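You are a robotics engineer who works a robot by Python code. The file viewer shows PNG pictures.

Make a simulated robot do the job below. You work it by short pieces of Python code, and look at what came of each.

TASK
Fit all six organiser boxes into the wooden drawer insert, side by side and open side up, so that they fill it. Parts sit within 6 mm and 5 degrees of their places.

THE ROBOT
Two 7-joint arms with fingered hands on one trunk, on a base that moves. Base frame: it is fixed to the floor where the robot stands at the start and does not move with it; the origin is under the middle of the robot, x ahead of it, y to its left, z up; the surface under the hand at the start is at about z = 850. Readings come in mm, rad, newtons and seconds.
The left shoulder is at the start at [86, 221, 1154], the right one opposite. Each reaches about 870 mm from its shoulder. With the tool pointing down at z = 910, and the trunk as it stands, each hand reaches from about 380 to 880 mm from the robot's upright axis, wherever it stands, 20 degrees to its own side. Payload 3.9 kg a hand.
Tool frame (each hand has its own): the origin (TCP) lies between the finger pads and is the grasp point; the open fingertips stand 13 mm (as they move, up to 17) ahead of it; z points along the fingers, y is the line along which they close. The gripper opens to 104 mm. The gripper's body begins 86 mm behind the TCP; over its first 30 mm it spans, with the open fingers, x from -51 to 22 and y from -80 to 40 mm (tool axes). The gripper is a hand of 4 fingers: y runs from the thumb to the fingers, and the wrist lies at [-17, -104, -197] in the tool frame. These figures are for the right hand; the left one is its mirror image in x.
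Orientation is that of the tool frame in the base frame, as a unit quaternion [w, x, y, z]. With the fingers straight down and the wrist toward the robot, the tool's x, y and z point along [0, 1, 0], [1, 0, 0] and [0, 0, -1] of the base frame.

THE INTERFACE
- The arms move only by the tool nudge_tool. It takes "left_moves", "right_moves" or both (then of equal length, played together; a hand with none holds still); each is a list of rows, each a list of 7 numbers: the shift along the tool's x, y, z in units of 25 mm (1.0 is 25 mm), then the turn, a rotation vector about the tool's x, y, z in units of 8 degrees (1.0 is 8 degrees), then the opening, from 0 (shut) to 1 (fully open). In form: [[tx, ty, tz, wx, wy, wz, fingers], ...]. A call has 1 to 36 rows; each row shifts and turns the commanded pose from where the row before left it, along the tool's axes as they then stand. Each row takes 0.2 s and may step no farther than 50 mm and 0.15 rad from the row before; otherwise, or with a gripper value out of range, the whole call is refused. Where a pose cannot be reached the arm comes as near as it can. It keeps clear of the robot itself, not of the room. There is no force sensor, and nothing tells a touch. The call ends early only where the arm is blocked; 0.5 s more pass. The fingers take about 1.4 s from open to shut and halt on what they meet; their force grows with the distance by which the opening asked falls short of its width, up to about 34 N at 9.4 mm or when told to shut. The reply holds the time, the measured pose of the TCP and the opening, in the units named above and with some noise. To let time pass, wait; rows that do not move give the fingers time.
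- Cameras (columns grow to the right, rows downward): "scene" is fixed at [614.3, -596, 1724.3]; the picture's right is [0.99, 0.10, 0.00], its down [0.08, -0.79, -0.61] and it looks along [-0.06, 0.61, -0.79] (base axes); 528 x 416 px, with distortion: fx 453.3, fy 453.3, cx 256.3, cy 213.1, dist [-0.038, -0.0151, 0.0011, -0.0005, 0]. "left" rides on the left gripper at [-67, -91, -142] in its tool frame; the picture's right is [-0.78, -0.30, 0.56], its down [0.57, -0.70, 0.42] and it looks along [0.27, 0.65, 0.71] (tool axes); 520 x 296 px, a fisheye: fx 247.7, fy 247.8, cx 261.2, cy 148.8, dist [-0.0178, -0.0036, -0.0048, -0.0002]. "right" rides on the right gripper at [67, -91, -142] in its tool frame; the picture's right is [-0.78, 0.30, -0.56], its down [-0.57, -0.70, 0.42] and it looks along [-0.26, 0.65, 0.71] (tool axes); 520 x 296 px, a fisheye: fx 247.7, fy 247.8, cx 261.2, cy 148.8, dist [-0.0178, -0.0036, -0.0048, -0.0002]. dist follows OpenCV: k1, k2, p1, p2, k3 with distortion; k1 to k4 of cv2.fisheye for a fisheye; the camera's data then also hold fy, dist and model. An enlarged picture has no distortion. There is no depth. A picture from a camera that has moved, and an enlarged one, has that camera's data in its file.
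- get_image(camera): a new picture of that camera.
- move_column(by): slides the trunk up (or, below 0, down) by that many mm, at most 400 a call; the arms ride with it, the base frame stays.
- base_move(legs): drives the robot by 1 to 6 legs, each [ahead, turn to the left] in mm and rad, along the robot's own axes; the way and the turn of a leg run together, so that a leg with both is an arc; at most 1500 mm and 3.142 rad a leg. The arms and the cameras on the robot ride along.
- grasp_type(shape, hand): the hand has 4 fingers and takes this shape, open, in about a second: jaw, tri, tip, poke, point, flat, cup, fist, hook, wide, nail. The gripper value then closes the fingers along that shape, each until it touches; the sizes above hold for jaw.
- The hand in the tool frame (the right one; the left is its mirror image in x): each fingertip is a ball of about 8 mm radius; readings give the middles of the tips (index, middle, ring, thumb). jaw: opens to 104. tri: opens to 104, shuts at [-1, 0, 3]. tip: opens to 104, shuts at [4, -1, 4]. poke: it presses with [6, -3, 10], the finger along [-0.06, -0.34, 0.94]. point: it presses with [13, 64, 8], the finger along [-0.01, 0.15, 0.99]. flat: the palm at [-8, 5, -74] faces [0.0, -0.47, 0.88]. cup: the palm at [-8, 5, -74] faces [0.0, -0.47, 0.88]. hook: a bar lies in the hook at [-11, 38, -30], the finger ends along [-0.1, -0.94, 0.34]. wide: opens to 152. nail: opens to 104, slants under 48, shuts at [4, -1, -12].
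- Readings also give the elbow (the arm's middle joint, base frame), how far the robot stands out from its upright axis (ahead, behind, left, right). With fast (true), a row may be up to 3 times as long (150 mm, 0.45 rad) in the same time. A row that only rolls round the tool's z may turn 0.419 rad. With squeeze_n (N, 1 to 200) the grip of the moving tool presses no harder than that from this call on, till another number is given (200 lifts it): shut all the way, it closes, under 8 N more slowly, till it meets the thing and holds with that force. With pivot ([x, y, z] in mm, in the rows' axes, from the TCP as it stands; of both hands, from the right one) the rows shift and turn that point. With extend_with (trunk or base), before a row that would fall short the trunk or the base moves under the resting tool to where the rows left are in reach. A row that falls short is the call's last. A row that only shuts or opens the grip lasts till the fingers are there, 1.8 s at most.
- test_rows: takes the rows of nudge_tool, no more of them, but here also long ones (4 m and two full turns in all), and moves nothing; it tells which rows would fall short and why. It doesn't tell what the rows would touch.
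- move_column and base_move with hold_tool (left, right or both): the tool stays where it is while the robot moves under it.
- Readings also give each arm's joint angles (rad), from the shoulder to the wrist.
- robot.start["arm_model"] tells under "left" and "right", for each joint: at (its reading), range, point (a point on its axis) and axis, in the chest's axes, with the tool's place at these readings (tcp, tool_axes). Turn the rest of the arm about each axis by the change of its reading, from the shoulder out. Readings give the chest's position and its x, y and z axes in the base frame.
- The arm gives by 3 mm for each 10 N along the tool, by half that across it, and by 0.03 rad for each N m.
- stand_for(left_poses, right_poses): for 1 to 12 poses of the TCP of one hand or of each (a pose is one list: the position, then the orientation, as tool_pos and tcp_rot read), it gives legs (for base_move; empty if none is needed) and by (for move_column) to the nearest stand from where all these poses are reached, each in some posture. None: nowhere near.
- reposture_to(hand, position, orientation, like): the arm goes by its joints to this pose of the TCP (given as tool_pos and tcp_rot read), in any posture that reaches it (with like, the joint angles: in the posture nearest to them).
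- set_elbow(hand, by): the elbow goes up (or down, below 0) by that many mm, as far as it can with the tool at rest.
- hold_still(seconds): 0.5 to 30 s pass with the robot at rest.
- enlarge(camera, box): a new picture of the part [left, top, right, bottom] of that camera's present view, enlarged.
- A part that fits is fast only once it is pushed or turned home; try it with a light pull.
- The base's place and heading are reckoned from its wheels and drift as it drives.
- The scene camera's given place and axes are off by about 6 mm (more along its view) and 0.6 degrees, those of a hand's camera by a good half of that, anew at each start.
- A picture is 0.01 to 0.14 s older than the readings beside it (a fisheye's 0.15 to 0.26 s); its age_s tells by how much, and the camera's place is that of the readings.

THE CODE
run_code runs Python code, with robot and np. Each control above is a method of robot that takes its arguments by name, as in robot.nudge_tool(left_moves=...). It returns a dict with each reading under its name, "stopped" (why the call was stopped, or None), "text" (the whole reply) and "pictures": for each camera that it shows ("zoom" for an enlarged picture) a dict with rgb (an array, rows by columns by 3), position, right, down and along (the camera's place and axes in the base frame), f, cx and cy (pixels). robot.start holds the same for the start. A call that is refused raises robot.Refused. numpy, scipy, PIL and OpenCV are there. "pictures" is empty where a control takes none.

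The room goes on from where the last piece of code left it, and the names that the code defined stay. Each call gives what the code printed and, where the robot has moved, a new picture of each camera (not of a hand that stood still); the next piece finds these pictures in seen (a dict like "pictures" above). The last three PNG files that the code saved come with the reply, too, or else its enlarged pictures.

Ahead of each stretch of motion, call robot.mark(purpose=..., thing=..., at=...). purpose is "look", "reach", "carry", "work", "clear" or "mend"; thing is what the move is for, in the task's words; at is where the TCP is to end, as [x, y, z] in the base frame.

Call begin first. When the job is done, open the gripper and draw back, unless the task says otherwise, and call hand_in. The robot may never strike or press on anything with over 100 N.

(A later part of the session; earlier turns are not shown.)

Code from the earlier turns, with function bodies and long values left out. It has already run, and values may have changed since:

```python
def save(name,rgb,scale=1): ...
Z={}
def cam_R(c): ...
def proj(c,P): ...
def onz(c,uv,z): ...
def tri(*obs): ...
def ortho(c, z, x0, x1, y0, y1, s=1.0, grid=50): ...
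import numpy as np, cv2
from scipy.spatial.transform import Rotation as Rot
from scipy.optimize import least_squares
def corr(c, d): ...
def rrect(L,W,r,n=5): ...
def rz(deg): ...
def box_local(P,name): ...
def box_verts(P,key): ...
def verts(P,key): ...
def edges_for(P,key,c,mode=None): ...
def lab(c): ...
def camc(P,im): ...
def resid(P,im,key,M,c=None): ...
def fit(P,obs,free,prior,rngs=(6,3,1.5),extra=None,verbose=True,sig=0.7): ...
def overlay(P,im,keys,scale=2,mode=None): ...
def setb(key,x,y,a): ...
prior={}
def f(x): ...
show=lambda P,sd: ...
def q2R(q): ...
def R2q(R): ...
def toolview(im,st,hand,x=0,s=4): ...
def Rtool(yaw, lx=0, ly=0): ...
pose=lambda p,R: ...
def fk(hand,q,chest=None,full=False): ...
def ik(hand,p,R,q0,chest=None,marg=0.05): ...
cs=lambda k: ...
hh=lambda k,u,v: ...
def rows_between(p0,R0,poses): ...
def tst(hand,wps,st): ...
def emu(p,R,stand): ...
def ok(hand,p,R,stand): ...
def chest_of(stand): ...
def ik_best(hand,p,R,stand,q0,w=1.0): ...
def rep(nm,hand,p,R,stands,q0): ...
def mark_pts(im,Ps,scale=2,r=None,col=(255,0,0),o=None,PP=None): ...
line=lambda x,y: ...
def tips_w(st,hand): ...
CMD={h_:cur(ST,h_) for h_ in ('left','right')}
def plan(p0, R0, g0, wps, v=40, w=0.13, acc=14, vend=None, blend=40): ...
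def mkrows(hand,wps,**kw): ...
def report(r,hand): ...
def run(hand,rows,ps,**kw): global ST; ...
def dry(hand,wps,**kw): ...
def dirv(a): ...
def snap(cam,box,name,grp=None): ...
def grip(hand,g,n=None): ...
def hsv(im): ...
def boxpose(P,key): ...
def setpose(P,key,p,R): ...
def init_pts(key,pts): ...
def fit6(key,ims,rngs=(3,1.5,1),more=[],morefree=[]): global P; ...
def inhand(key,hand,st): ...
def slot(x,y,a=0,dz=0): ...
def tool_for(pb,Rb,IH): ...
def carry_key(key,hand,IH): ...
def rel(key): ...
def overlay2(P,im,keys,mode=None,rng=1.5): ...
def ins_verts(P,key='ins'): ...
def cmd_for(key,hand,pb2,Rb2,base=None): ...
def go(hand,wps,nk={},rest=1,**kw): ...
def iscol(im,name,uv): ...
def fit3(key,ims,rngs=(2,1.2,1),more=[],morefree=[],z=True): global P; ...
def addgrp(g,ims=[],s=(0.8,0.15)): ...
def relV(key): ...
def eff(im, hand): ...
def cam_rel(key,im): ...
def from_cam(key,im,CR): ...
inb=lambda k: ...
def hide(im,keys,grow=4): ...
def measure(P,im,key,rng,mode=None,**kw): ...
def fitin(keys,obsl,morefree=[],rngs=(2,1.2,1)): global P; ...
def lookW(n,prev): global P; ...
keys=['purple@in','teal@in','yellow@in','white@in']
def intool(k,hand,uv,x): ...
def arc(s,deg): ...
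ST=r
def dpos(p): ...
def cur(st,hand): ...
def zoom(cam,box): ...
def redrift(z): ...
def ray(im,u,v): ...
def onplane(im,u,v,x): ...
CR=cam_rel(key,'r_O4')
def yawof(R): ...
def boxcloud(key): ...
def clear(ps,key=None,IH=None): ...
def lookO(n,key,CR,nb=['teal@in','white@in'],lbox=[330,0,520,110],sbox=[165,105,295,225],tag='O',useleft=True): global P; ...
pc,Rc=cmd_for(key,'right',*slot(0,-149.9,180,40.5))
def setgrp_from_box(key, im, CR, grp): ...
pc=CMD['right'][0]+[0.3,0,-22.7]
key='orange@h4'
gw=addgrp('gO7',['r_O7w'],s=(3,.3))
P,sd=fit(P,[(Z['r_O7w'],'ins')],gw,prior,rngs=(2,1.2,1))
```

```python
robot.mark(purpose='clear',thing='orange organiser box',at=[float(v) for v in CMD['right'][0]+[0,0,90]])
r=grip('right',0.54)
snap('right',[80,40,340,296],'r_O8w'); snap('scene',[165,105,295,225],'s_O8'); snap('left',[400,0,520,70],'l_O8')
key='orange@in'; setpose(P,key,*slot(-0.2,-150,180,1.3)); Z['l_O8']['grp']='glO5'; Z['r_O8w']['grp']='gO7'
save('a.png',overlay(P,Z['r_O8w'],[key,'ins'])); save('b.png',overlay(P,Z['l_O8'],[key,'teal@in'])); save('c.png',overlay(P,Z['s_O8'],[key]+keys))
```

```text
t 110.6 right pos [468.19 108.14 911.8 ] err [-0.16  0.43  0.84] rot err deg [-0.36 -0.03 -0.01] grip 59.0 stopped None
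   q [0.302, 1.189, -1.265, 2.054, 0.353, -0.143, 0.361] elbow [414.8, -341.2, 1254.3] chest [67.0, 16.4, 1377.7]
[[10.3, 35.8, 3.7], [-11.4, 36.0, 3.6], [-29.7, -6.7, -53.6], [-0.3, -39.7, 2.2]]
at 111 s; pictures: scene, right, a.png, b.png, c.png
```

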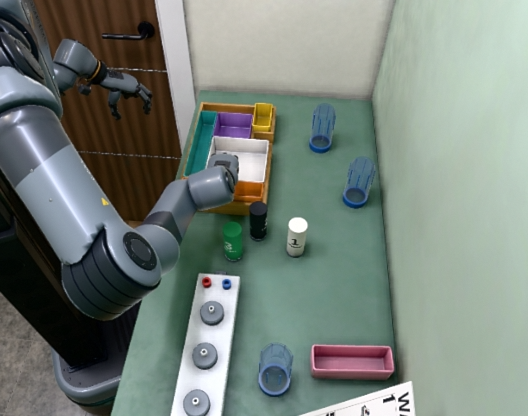

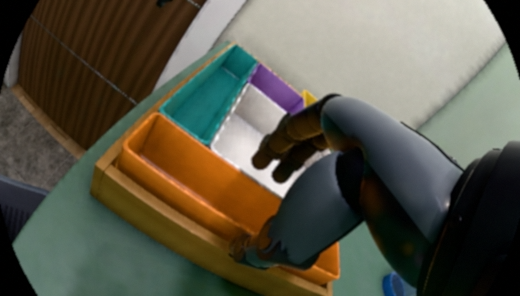

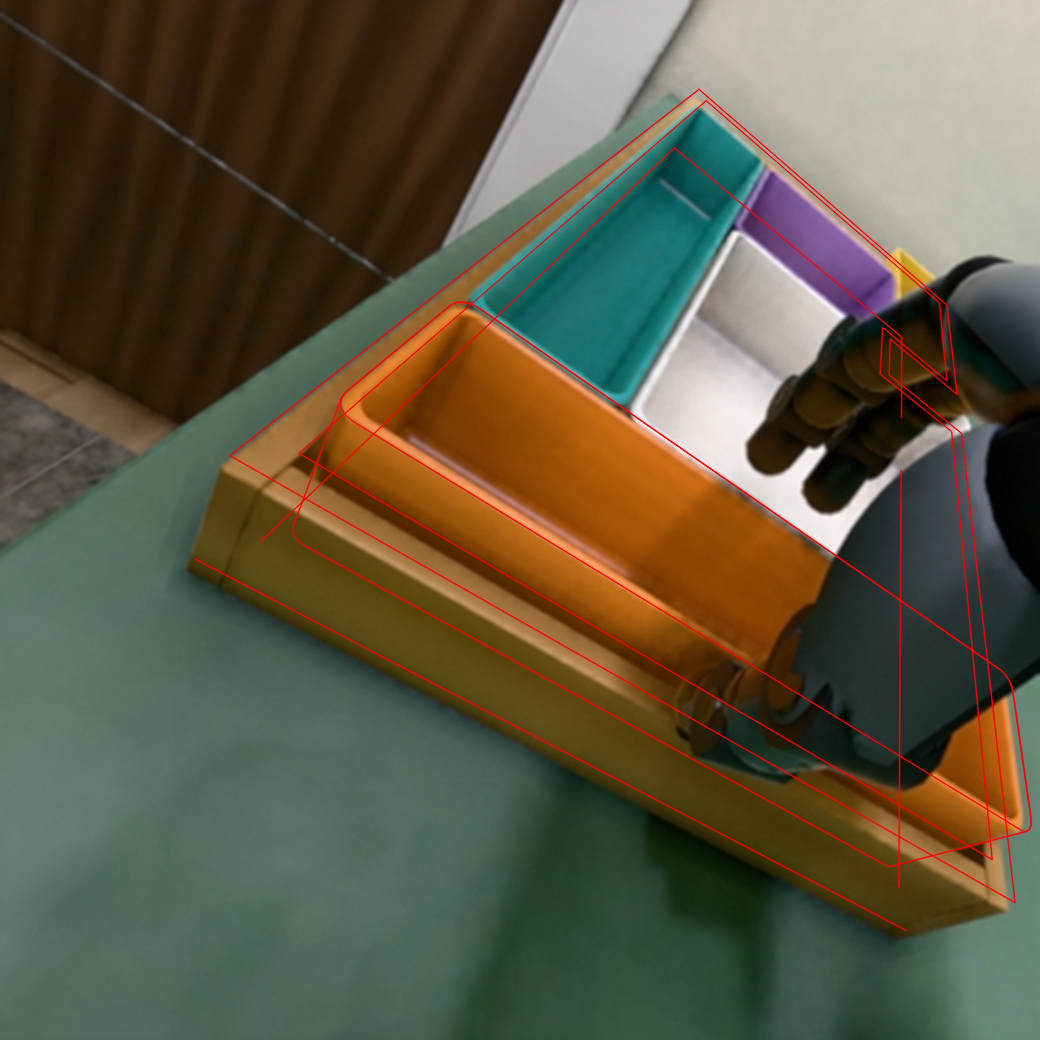

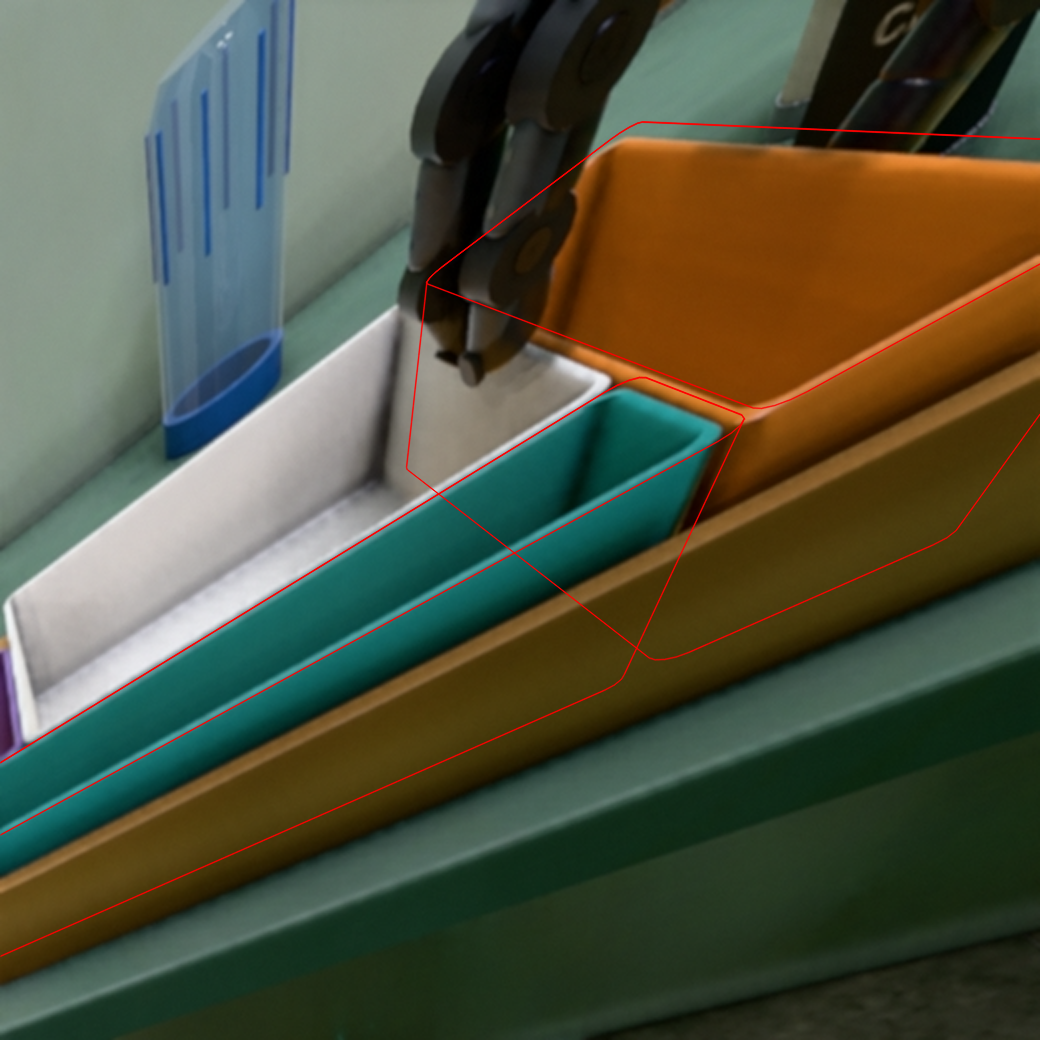

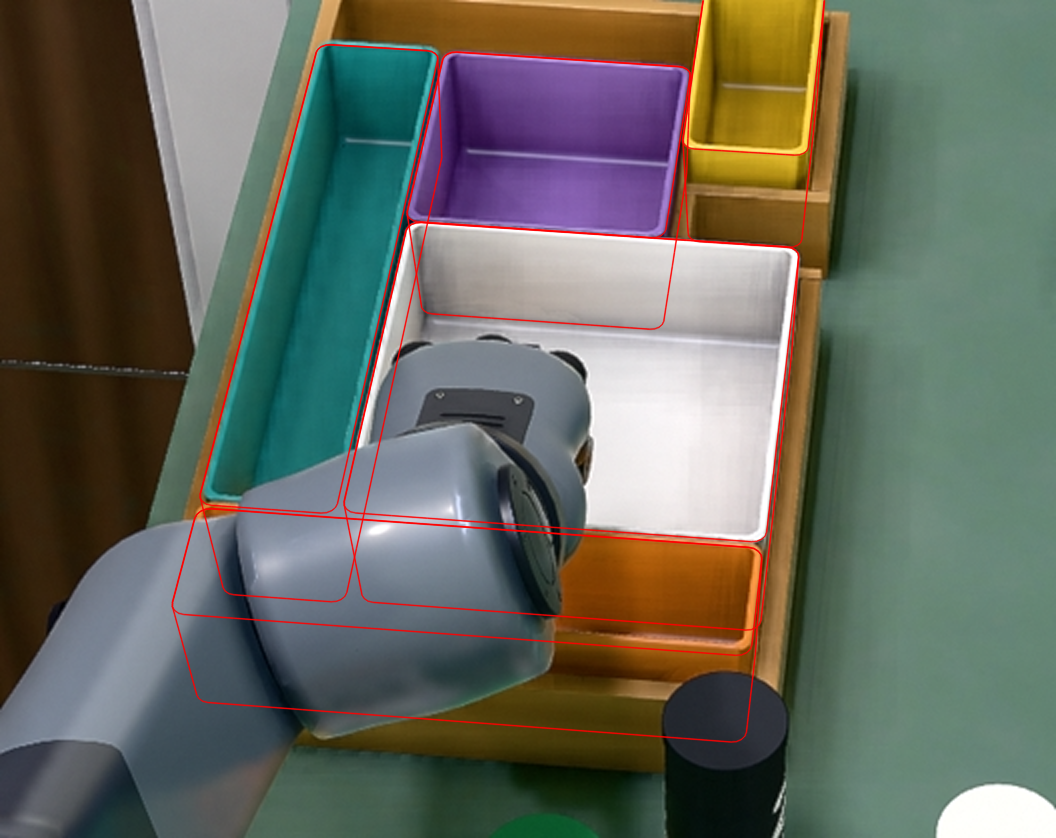

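```python
RK=Rtool(P['pink.a']-90)
pK=np.array([P['pink.x'],P['pink.y'],893.5])+rz(P['pink.a'])@[-5,0,0]; print(pK)
p0,R0=CMD['right']
wp=[(p0+[0,0,55],R0,0.54,30),(np.array([545,45,1008.]),Rtool(55,-10),0.6,60),(np.array([680,-90,1012.]),Rtool(-15,-3),0.64,80),(pK+[-8,18,92],RK,0.64,50),(pK+[-1,0,34],RK,0.64)]
rows,ps=mkrows('right',wp,v=40,w=0.14,acc=12,vend=8); clear(ps); dry('right',wp,v=40,w=0.14,acc=12,vend=8)
save('a.png',Z['r_card']['rgb'],2); save('b.png',Z['s_card']['rgb'],2)
```

```text
[ 760.71 -278.44  893.5 ]
[468. 108. 919.]   90 obs   30(1) wall  341 zmin  896
[468. 108. 939.]   90 obs   43(1) wall  341 zmin  917
[476. 102. 965.]   88 obs   35(1) wall  332 zmin  942
[489.  91. 977.]   80 obs   20(1) wall  311 zmin  955
[506.  77. 987.]   72 obs   19(1) wall  288 zmin  965
[524.  62. 995.]   65 obs   28(1) wall  265 zmin  975
[ 542.   46. 1002.]   57 obs   41(1) wall  244 zmin  982
[ 557.   32. 1006.]   49 obs   45(1) wall  225 zmin  986
[ 572.   18. 1008.]   41 obs   48(2) wall  209 zmin  989
[ 587.    3. 1009.]   33 obs   47(1) wall  194 zmin  990
[ 602.  -12. 1010.]   25 obs   48(1) wall  181 zmin  991
[ 618.  -28. 1010.]   17 obs   51(1) wall  169 zmin  992
[ 633.  -43. 1011.]    9 obs   56(0) wall  158 zmin  993
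[ 647.  -59. 1010.]    2 obs   60(0) wall  150 zmin  994
[ 660.  -75. 1010.]   -6 obs   55(0) wall  135 zmin  995
[ 672.  -92. 1009.]  -14 obs   55(0) wall  120 zmin  994
[ 683. -109. 1007.]  -22 obs   59(0) wall  108 zmin  993
[ 694. -127. 1006.]  -30 obs   68(0) wall   99 zmin  991
[ 703. -145. 1003.]  -38 obs   82(0) wall   92 zmin  989
[ 711. -164. 1001.]  -46 obs   90(5) wall   86 zmin  987
[ 719. -182.  998.]  -54 obs   76(5) wall   83 zmin  984
[ 727. -201.  995.]  -62 obs   65(5) wall   80 zmin  982
[ 735. -220.  992.]  -70 obs   57(5) wall   66 zmin  979
[ 742. -236.  987.]  -77 obs   52(5) wall   46 zmin  975
[ 748. -249.  981.]  -85 obs   48(5) wall   30 zmin  969
[ 755. -266.  965.]  -86 obs   52(5) wall   21 zmin  953
[ 758. -273.  945.]  -86 obs   55(5) wall   18 zmin  933
[ 759. -277.  933.]  -86 obs   56(5) wall   16 zmin  921
[ 760. -278.  928.]  -86 obs   57(5) wall   16 zmin  916
29 every row is in reach
right fingertips at the last pose, as now bent (base frame): [[765.0, -320.0, 924.0], [744.0, -321.0, 924.0], [723.0, -279.0, 982.0], [751.0, -245.0, 925.0]]
at 111 s; pictures: scene, a.png, b.png
```

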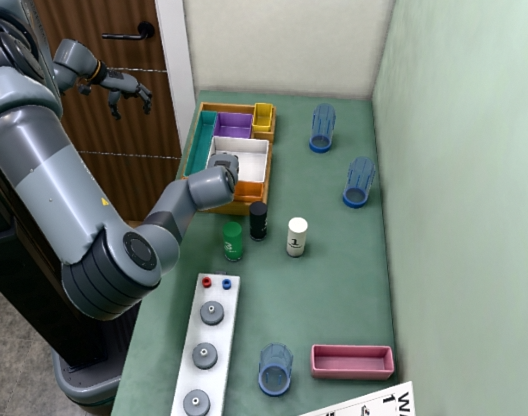

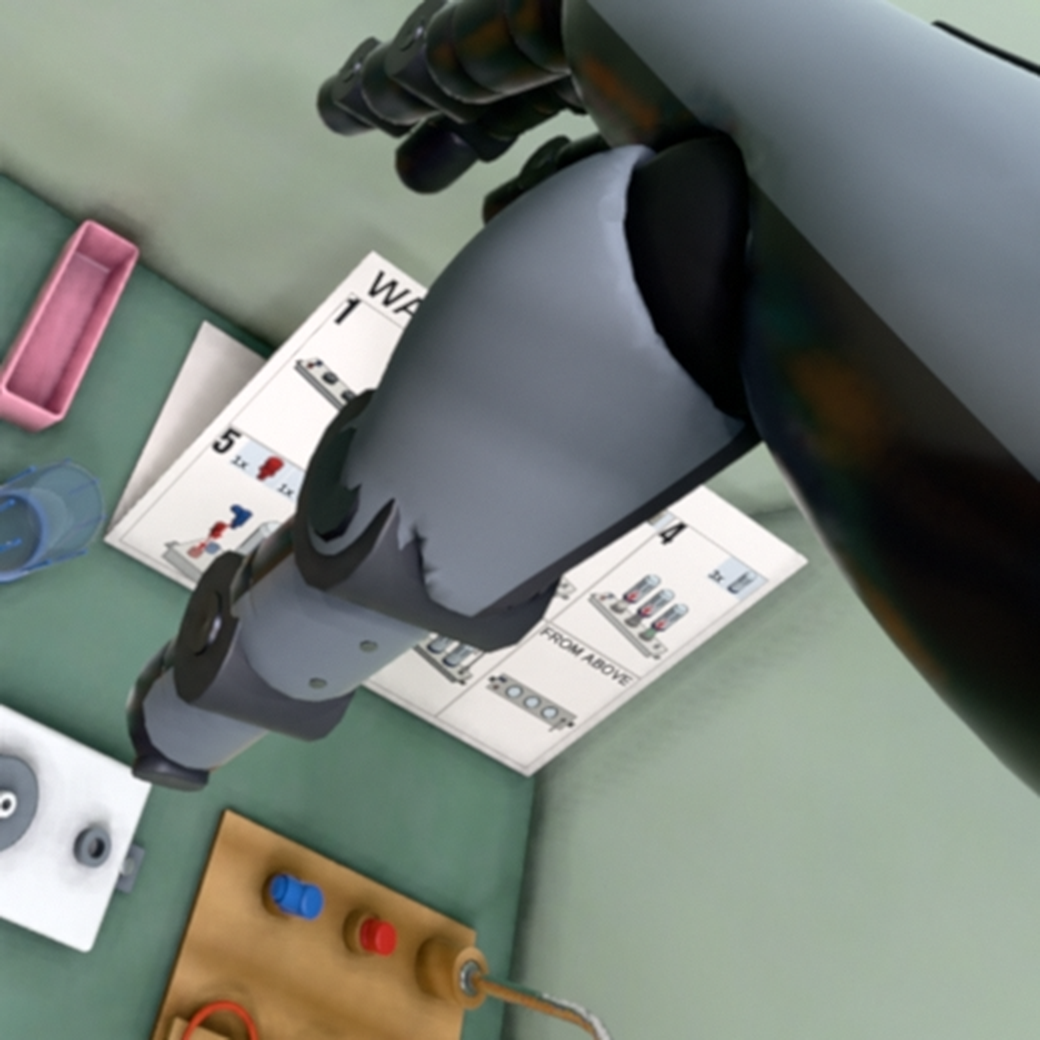

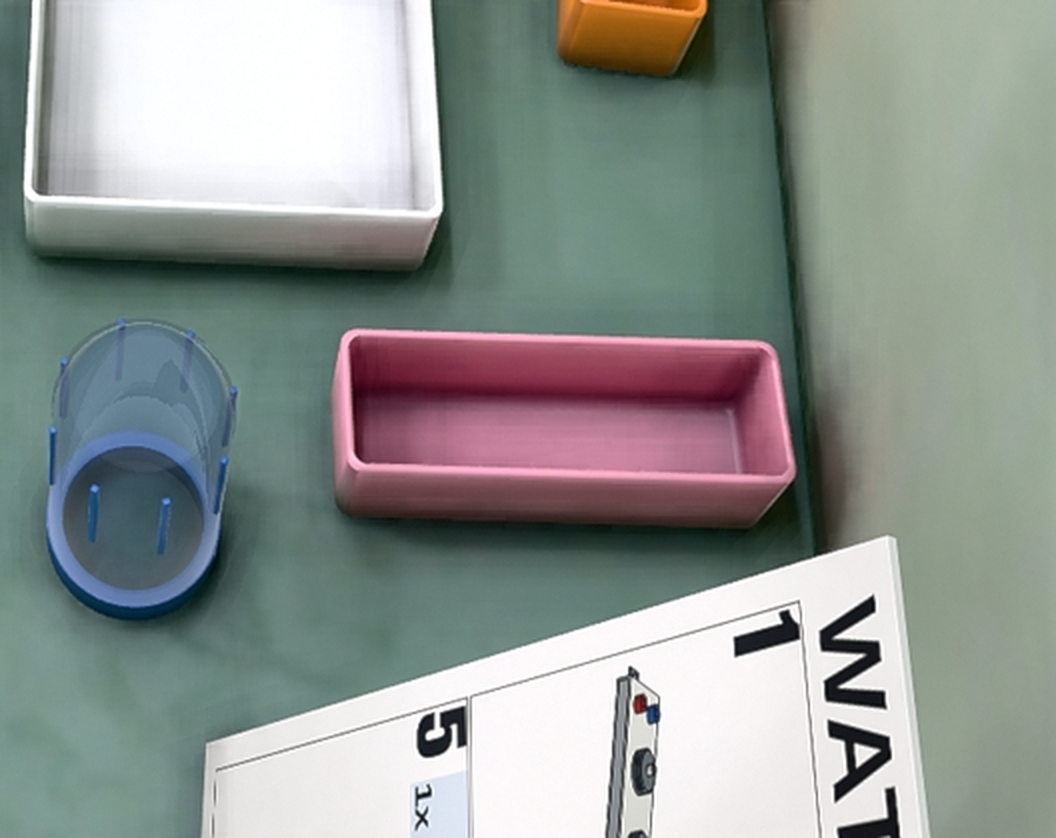

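```python
wp=[(p0+[0,0,72],R0,0.54,35),(np.array([545,45,1012.]),Rtool(55,-10),0.6,60),(np.array([680,-90,1012.]),Rtool(-15,-3),0.64,80),(pK+[-8,18,92],RK,0.64,50),(pK+[-1,0,34],RK,0.64)]
robot.mark(purpose='reach',thing='pink organiser box',at=[float(v) for v in pK])
r=go('right',wp,v=40,w=0.14,acc=12,vend=8,rest=2)
snap('right',[120,40,380,296],'r_K1'); snap('scene',[295,290,420,400],'s_K1'); snap('scene',[165,95,295,220],'s_I4')
g=addgrp('gK1',['r_K1'],s=(2,.3))
P,sd=fit(P,[(Z['r_K1'],'pink')],g,prior,rngs=(6,4,2,1.2)); show(P,sd)
pe,Re=eff(Z['r_K1'],'right'); print('eff',pe,pe-CMD['right'][0],np.degrees(Rot.from_matrix(Re@RK.T).as_rotvec()))
save('a.png',mark_pts(Z['r_K1'],tips_w(ST,'right'),r=8,o=overlay2(P,Z['r_K1'],['pink']))); save('b.png',mark_pts(Z['s_K1'],tips_w(ST,'right'),r=8,o=overlay(P,Z['s_K1'],['pink'])))
save('c.png',overlay(P,Z['s_I4'],keys+['orange@in','ins']))
print(ST['right_fingertips'],tips_w(ST,'right'))
```

```text
32 rows
t 117.2 right pos [ 756.53 -277.21  928.5 ] err [-3.19  1.23  1.  ] rot err deg [-0.11 -0.   -0.12] grip 66.8 stopped None
   q [0.215, 0.791, -0.278, 1.267, 0.265, -1.676, 2.065] elbow [402.2, -281.4, 1178.1] chest [67.3, 16.1, 1377.4]
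r_K1 pink 76 med|r| 0.11 mm
gK1.0 2.88(0.94), gK1.1 -1.05(0.94), gK1.2 1.16(1.01), gK1.3 0.07(0.25), gK1.4 0.27(0.26), gK1.5 -0.00(0.21)
eff [ 756.55 -280.24  929.63] [-3.16 -1.8   2.13] [-0.34  0.15 -0.19]
[[11.1, 40.5, 4.4], [-11.2, 41.6, 3.4], [-29.7, -6.7, -53.6], [0.6, -41.5, 2.3]] [[ 770.03 -316.98  924.18]
 [ 747.83 -319.41  925.18]
 [ 726.47 -272.19  982.09]
 [ 754.64 -235.75  926.12]]
at 117 s; pictures: scene, right, a.png, b.png, c.png
```

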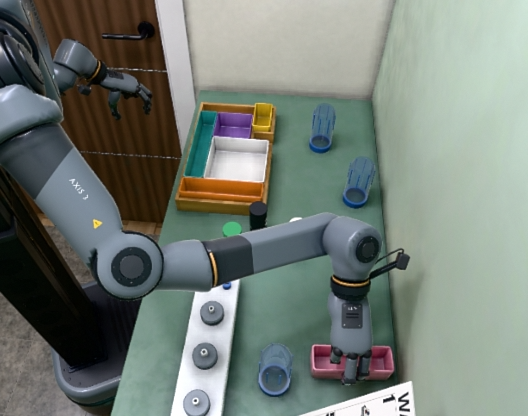

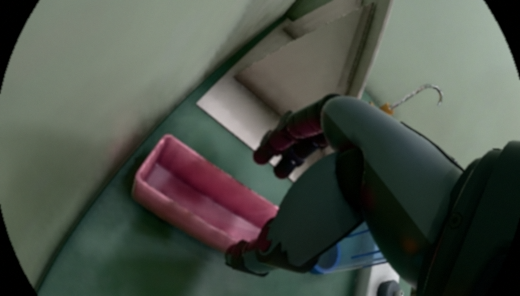

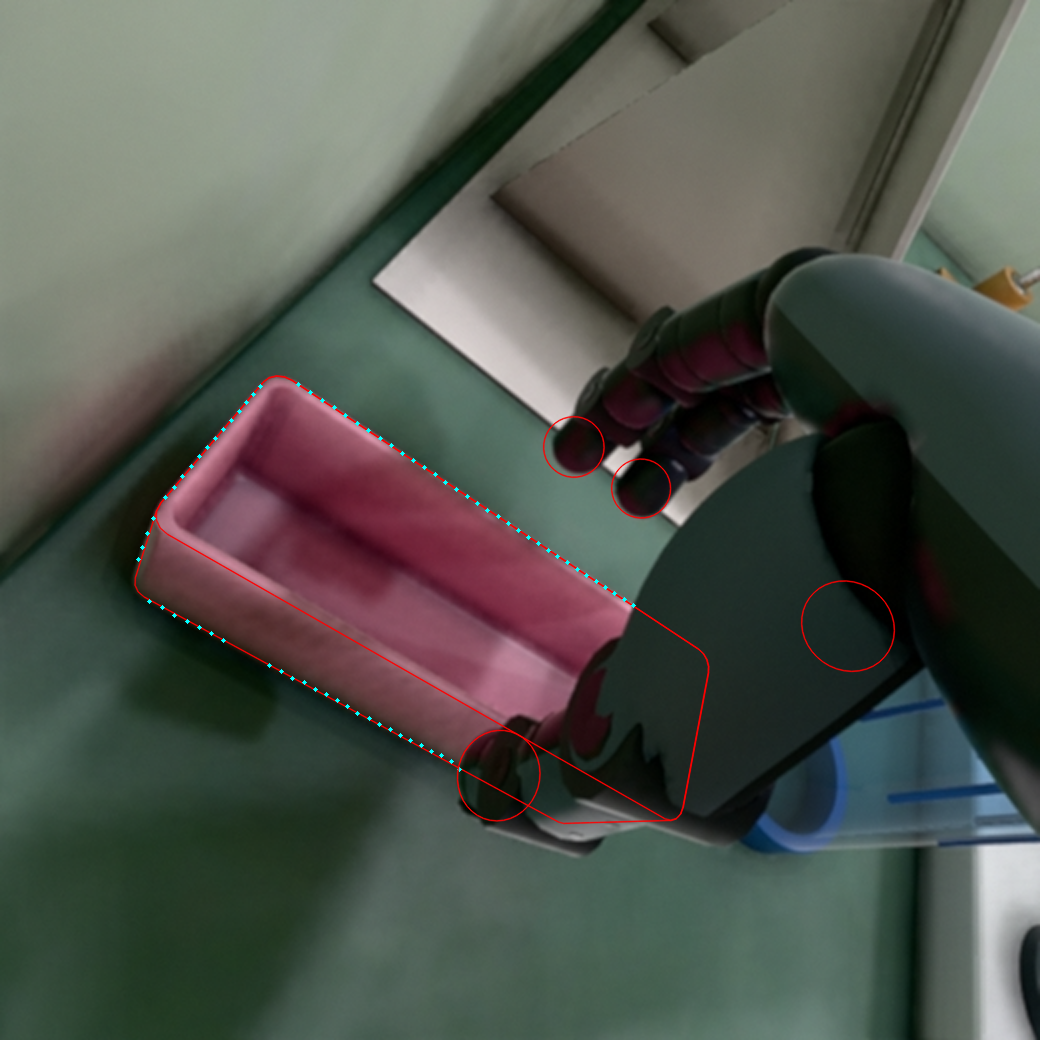

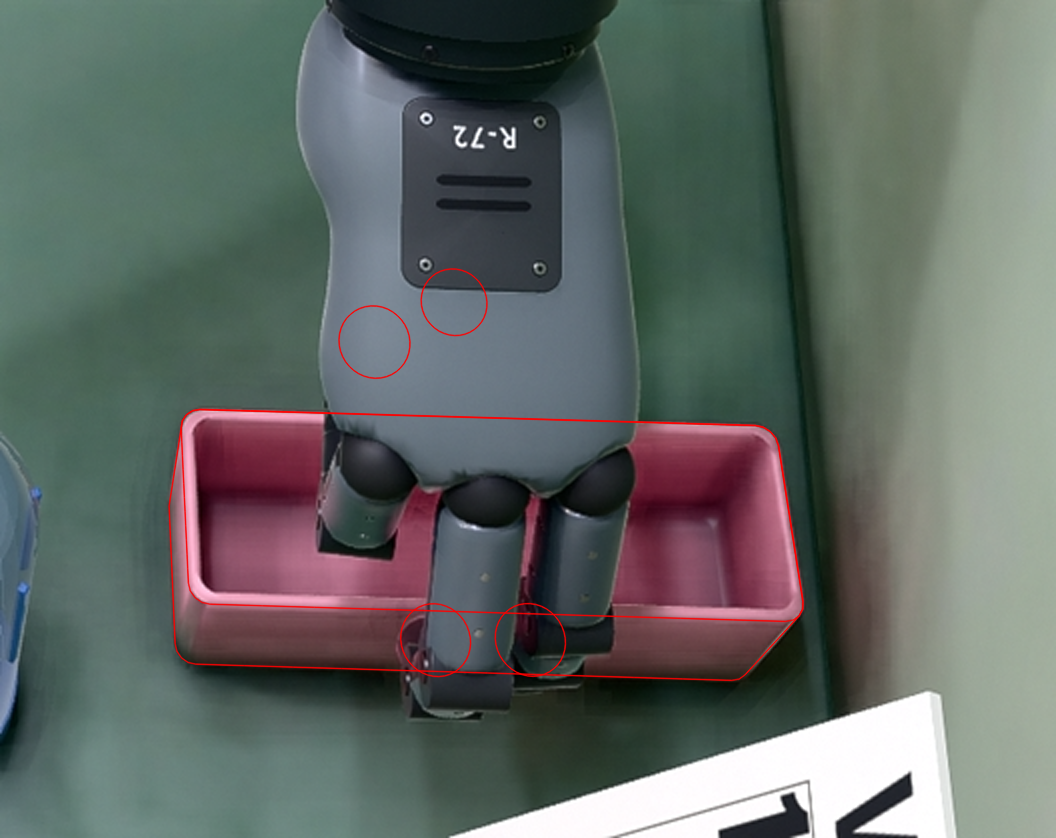

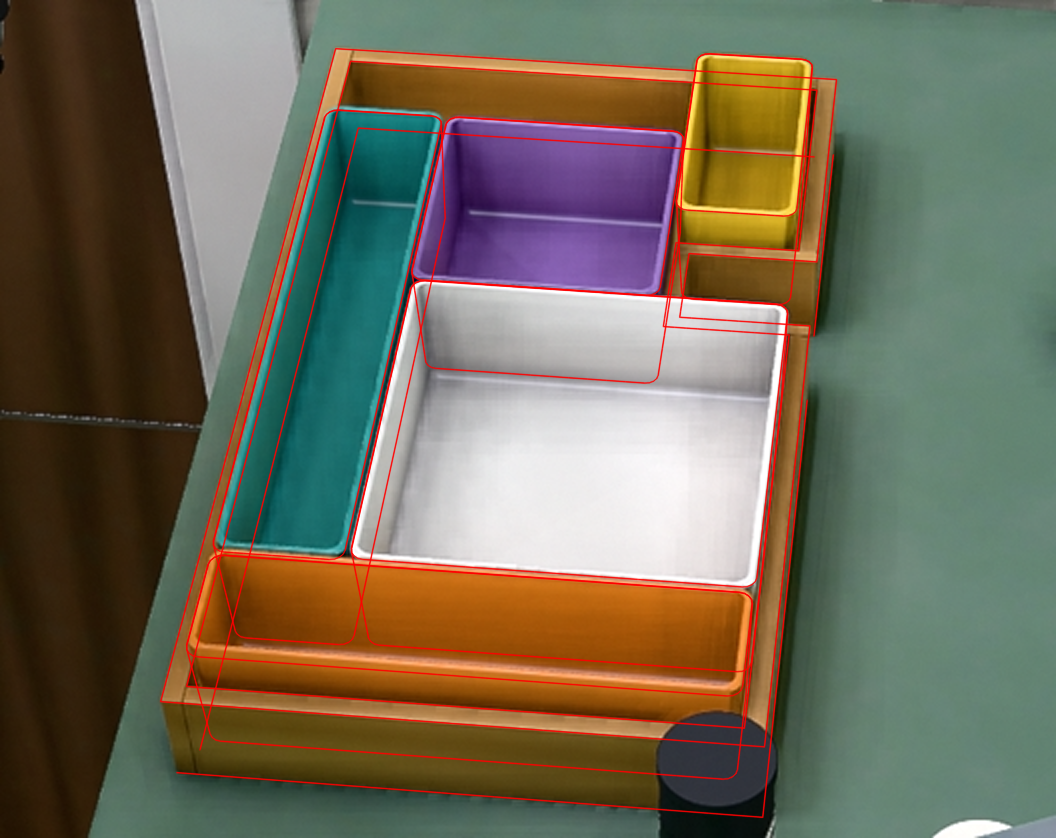

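```python
if 'orange@in' not in keys: keys=keys+['orange@in']
snap('scene',[190,95,285,150],'s_I4b'); snap('left',[220,0,400,100],'l_I4'); Z['l_I4']['grp']='glO5'; snap('left',[330,0,520,110],'l_I4b'); Z['l_I4b']['grp']='glO5'
setpose(P,'teal@in',*slot(-75.5,2.8,90,1.3)); setpose(P,'orange@in',*slot(-0.2,-148,180,1.3))
fitin(keys,[(Z[s],k) for s in ('s_I4','s_I4b') for k in keys])
for k in keys:
    V=relV(k); print(k,'x',V[:,0].min().round(1),V[:,0].max().round(1),'y',V[:,1].min().round(1),V[:,1].max().round(1))
o=overlay(P,Z['s_I4b'],keys+['ins']); save('a.png',o); save('b.png',overlay(P,Z['l_I4'],keys+['ins'])); save('c.png',overlay(P,Z['l_I4b'],['teal@in','orange@in','white@in']))
```

```text
s_I4 purple@in 35 med|r| 0.25 mm
s_I4 teal@in 53 med|r| 0.17 mm
s_I4 yellow@in 29 med|r| 0.27 mm
s_I4 white@in 56 med|r| 0.17 mm
s_I4 orange@in 46 med|r| 0.06 mm
s_I4b purple@in 63 med|r| 0.08 mm
s_I4b teal@in 55 med|r| 0.07 mm
s_I4b yellow@in 58 med|r| 0.07 mm
s_I4b white@in 81 med|r| 0.05 mm
purple@in [-0.53 75.97  1.28 -0.16] [np.float64(0.21), np.float64(0.54), np.float64(0.4), np.float64(0.32)]
teal@in [-75.45   3.02   1.29  90.12] [np.float64(0.21), np.float64(0.63), np.float64(0.4), np.float64(0.14)]
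yellow@in [ 74.33 126.6    1.31  90.2 ] [np.float64(0.18), np.float64(0.66), np.float64(0.4), np.float64(0.31)]
white@in [ 25.48 -48.53   1.3   89.75] [np.float64(0.2), np.float64(0.46), np.float64(0.39), np.float64(0.19)]
orange@in [  -0.37 -147.22    1.3   179.63] [np.float64(0.76), np.float64(0.47), np.float64(0.4), np.float64(0.33)]
purple@in x -50.1 49.0 y 26.4 125.5
teal@in x -100.1 -50.8 y -121.5 127.5
yellow@in x 49.8 98.9 y 77.1 176.1
white@in x -49.2 100.2 y -123.3 26.2
orange@in x -99.9 99.2 y -172.2 -122.2
at 117 s; pictures: a.png, b.png, c.png
```

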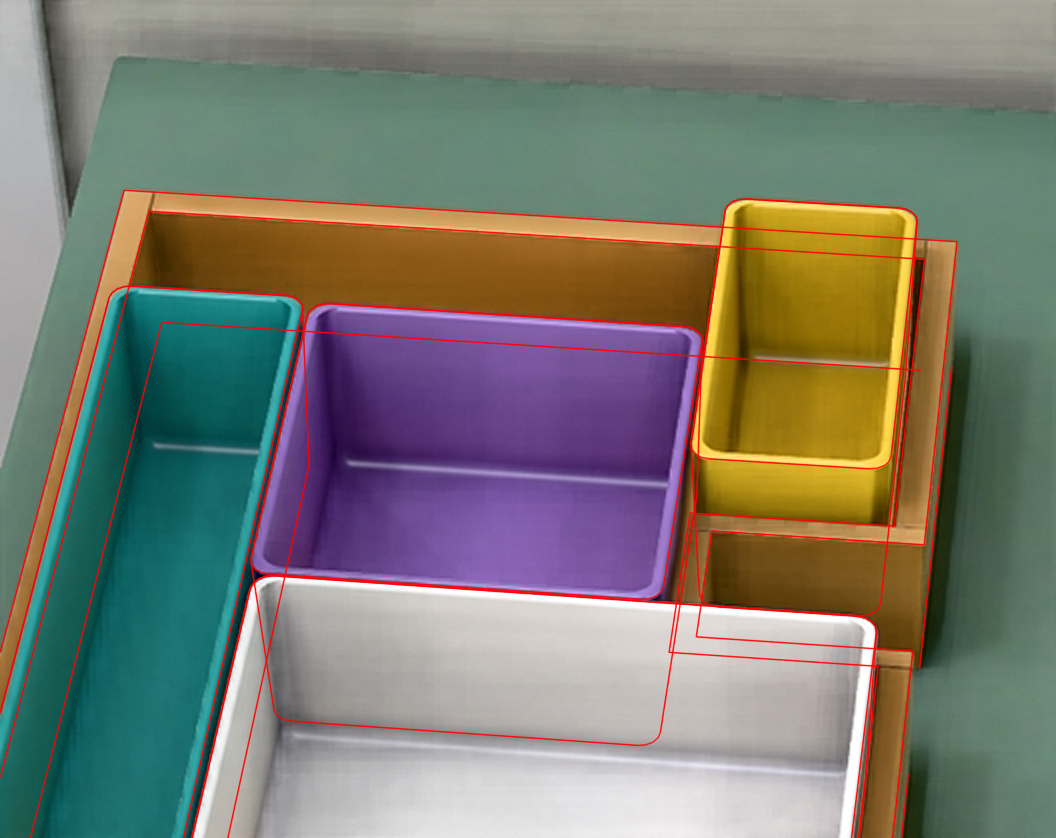

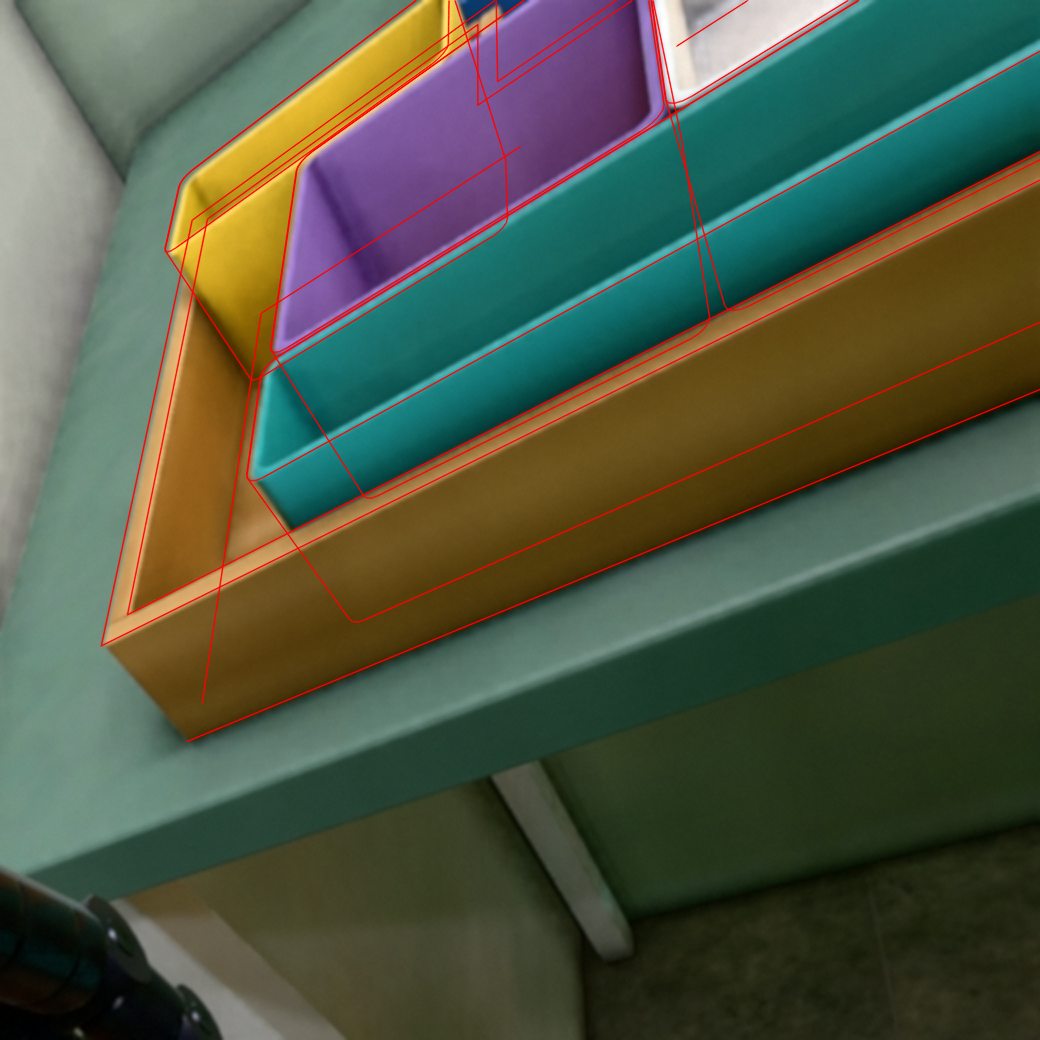

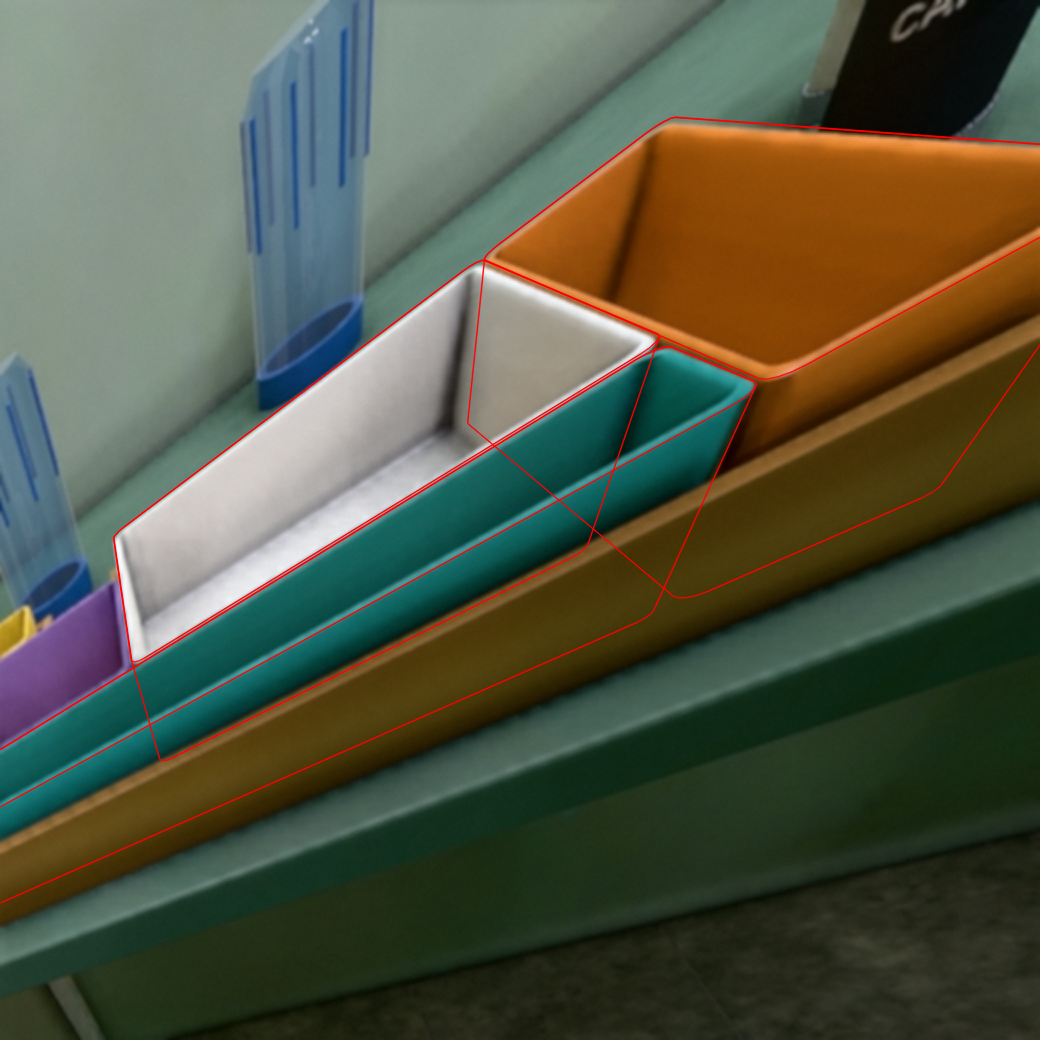

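```python
tgt=np.array([763.0,-278.0,893.2])
robot.mark(purpose='reach',thing='pink organiser box',at=[float(v) for v in tgt])
r=go('right',[(tgt,RK,0.64)],v=12,acc=7,vend=5,rest=1)
r=grip('right',0,12)
snap('right',[120,40,380,296],'r_K2'); snap('scene',[295,310,410,400],'s_K2')
addgrp('gK2',['r_K2'],s=(2,.3))
key='pink@h1'; setpose(P,key,*boxpose(P,'pink'))
P,sd=fit(P,[(Z['s_K2'],key)],[key+'.'+k for k in ('x','y','a')],prior,rngs=(4,3,1.5,1)); show(P,sd)
P,sd=fit(P,[(Z['r_K2'],key)],['gK2.%d'%i for i in range(6)],prior,rngs=(6,3,1.5,1)); show(P,sd)
fit6(key,['r_K2','s_K2'],rngs=(1.5,1),morefree=['gK2.%d'%i for i in range(6)])
IH=inhand(key,'right',ST); print(IH[0],IH[1].round(3)); pe,Re=eff(Z['r_K2'],'right'); print(pe)
save('a.png',overlay2(P,Z['r_K2'],[key])); save('b.png',overlay2(P,Z['s_K2'],[key]))
```

```text
6 rows
t 118.7 right pos [ 760.92 -276.67  893.4 ] err [-2.08  1.33  0.2 ] rot err deg [-0.11 -0.12 -0.12] grip 66.8 stopped None
   q [0.26, 0.744, -0.325, 1.127, 0.244, -1.581, 2.079] elbow [406.8, -267.3, 1177.1] chest [67.3, 16.1, 1377.4]
t 120.4 right pos [ 760.92 -276.97  893.1 ] err [-2.08  1.03 -0.1 ] rot err deg [-0.11 -0.   -0.12] grip 43.2 stopped None
   q [0.26, 0.744, -0.325, 1.127, 0.244, -1.581, 2.079] elbow [406.8, -267.3, 1177.1] chest [67.5, 16.1, 1377.4]
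[[9.2, 26.9, 3.4], [-11.0, 28.7, 4.0], [-30.1, -6.6, -57.1], [0.5, -32.1, 2.9]]
s_K2 pink@h1 100 med|r| 0.12 mm
pink@h1.x 765.69(0.16), pink@h1.y -277.30(0.12), pink@h1.a 3.49(0.14)
r_K2 pink@h1 59 med|r| 0.10 mm
gK2.0 2.34(0.89), gK2.1 -2.06(0.85), gK2.2 1.49(0.88), gK2.3 0.11(0.26), gK2.4 0.22(0.26), gK2.5 0.16(0.25)
r_K2 pink@h1 55 med|r| 0.06 mm
s_K2 pink@h1 101 med|r| 0.06 mm
pink@h1.x 765.96(0.32), pink@h1.y -276.91(0.47), pink@h1.z 846.46(1.35), pink@h1.a 3.62(0.19), pink@h1.rx -0.69(0.44), pink@h1.ry 0.37(0.45), gK2.0 1.22(1.32), gK2.1 -1.01(1.12), gK2.2 1.26(0.95), gK2.3 0.08(0.27), gK2.4 0.08(0.28), gK2.5 0.02(0.28)
[ 5.03  0.15 46.64] [[ 1.   -0.    0.01]
 [-0.   -1.   -0.01]
 [ 0.01  0.01 -1.  ]]
[ 761.52 -279.51  894.4 ]
at 120 s; pictures: scene, right, a.png, b.png
```

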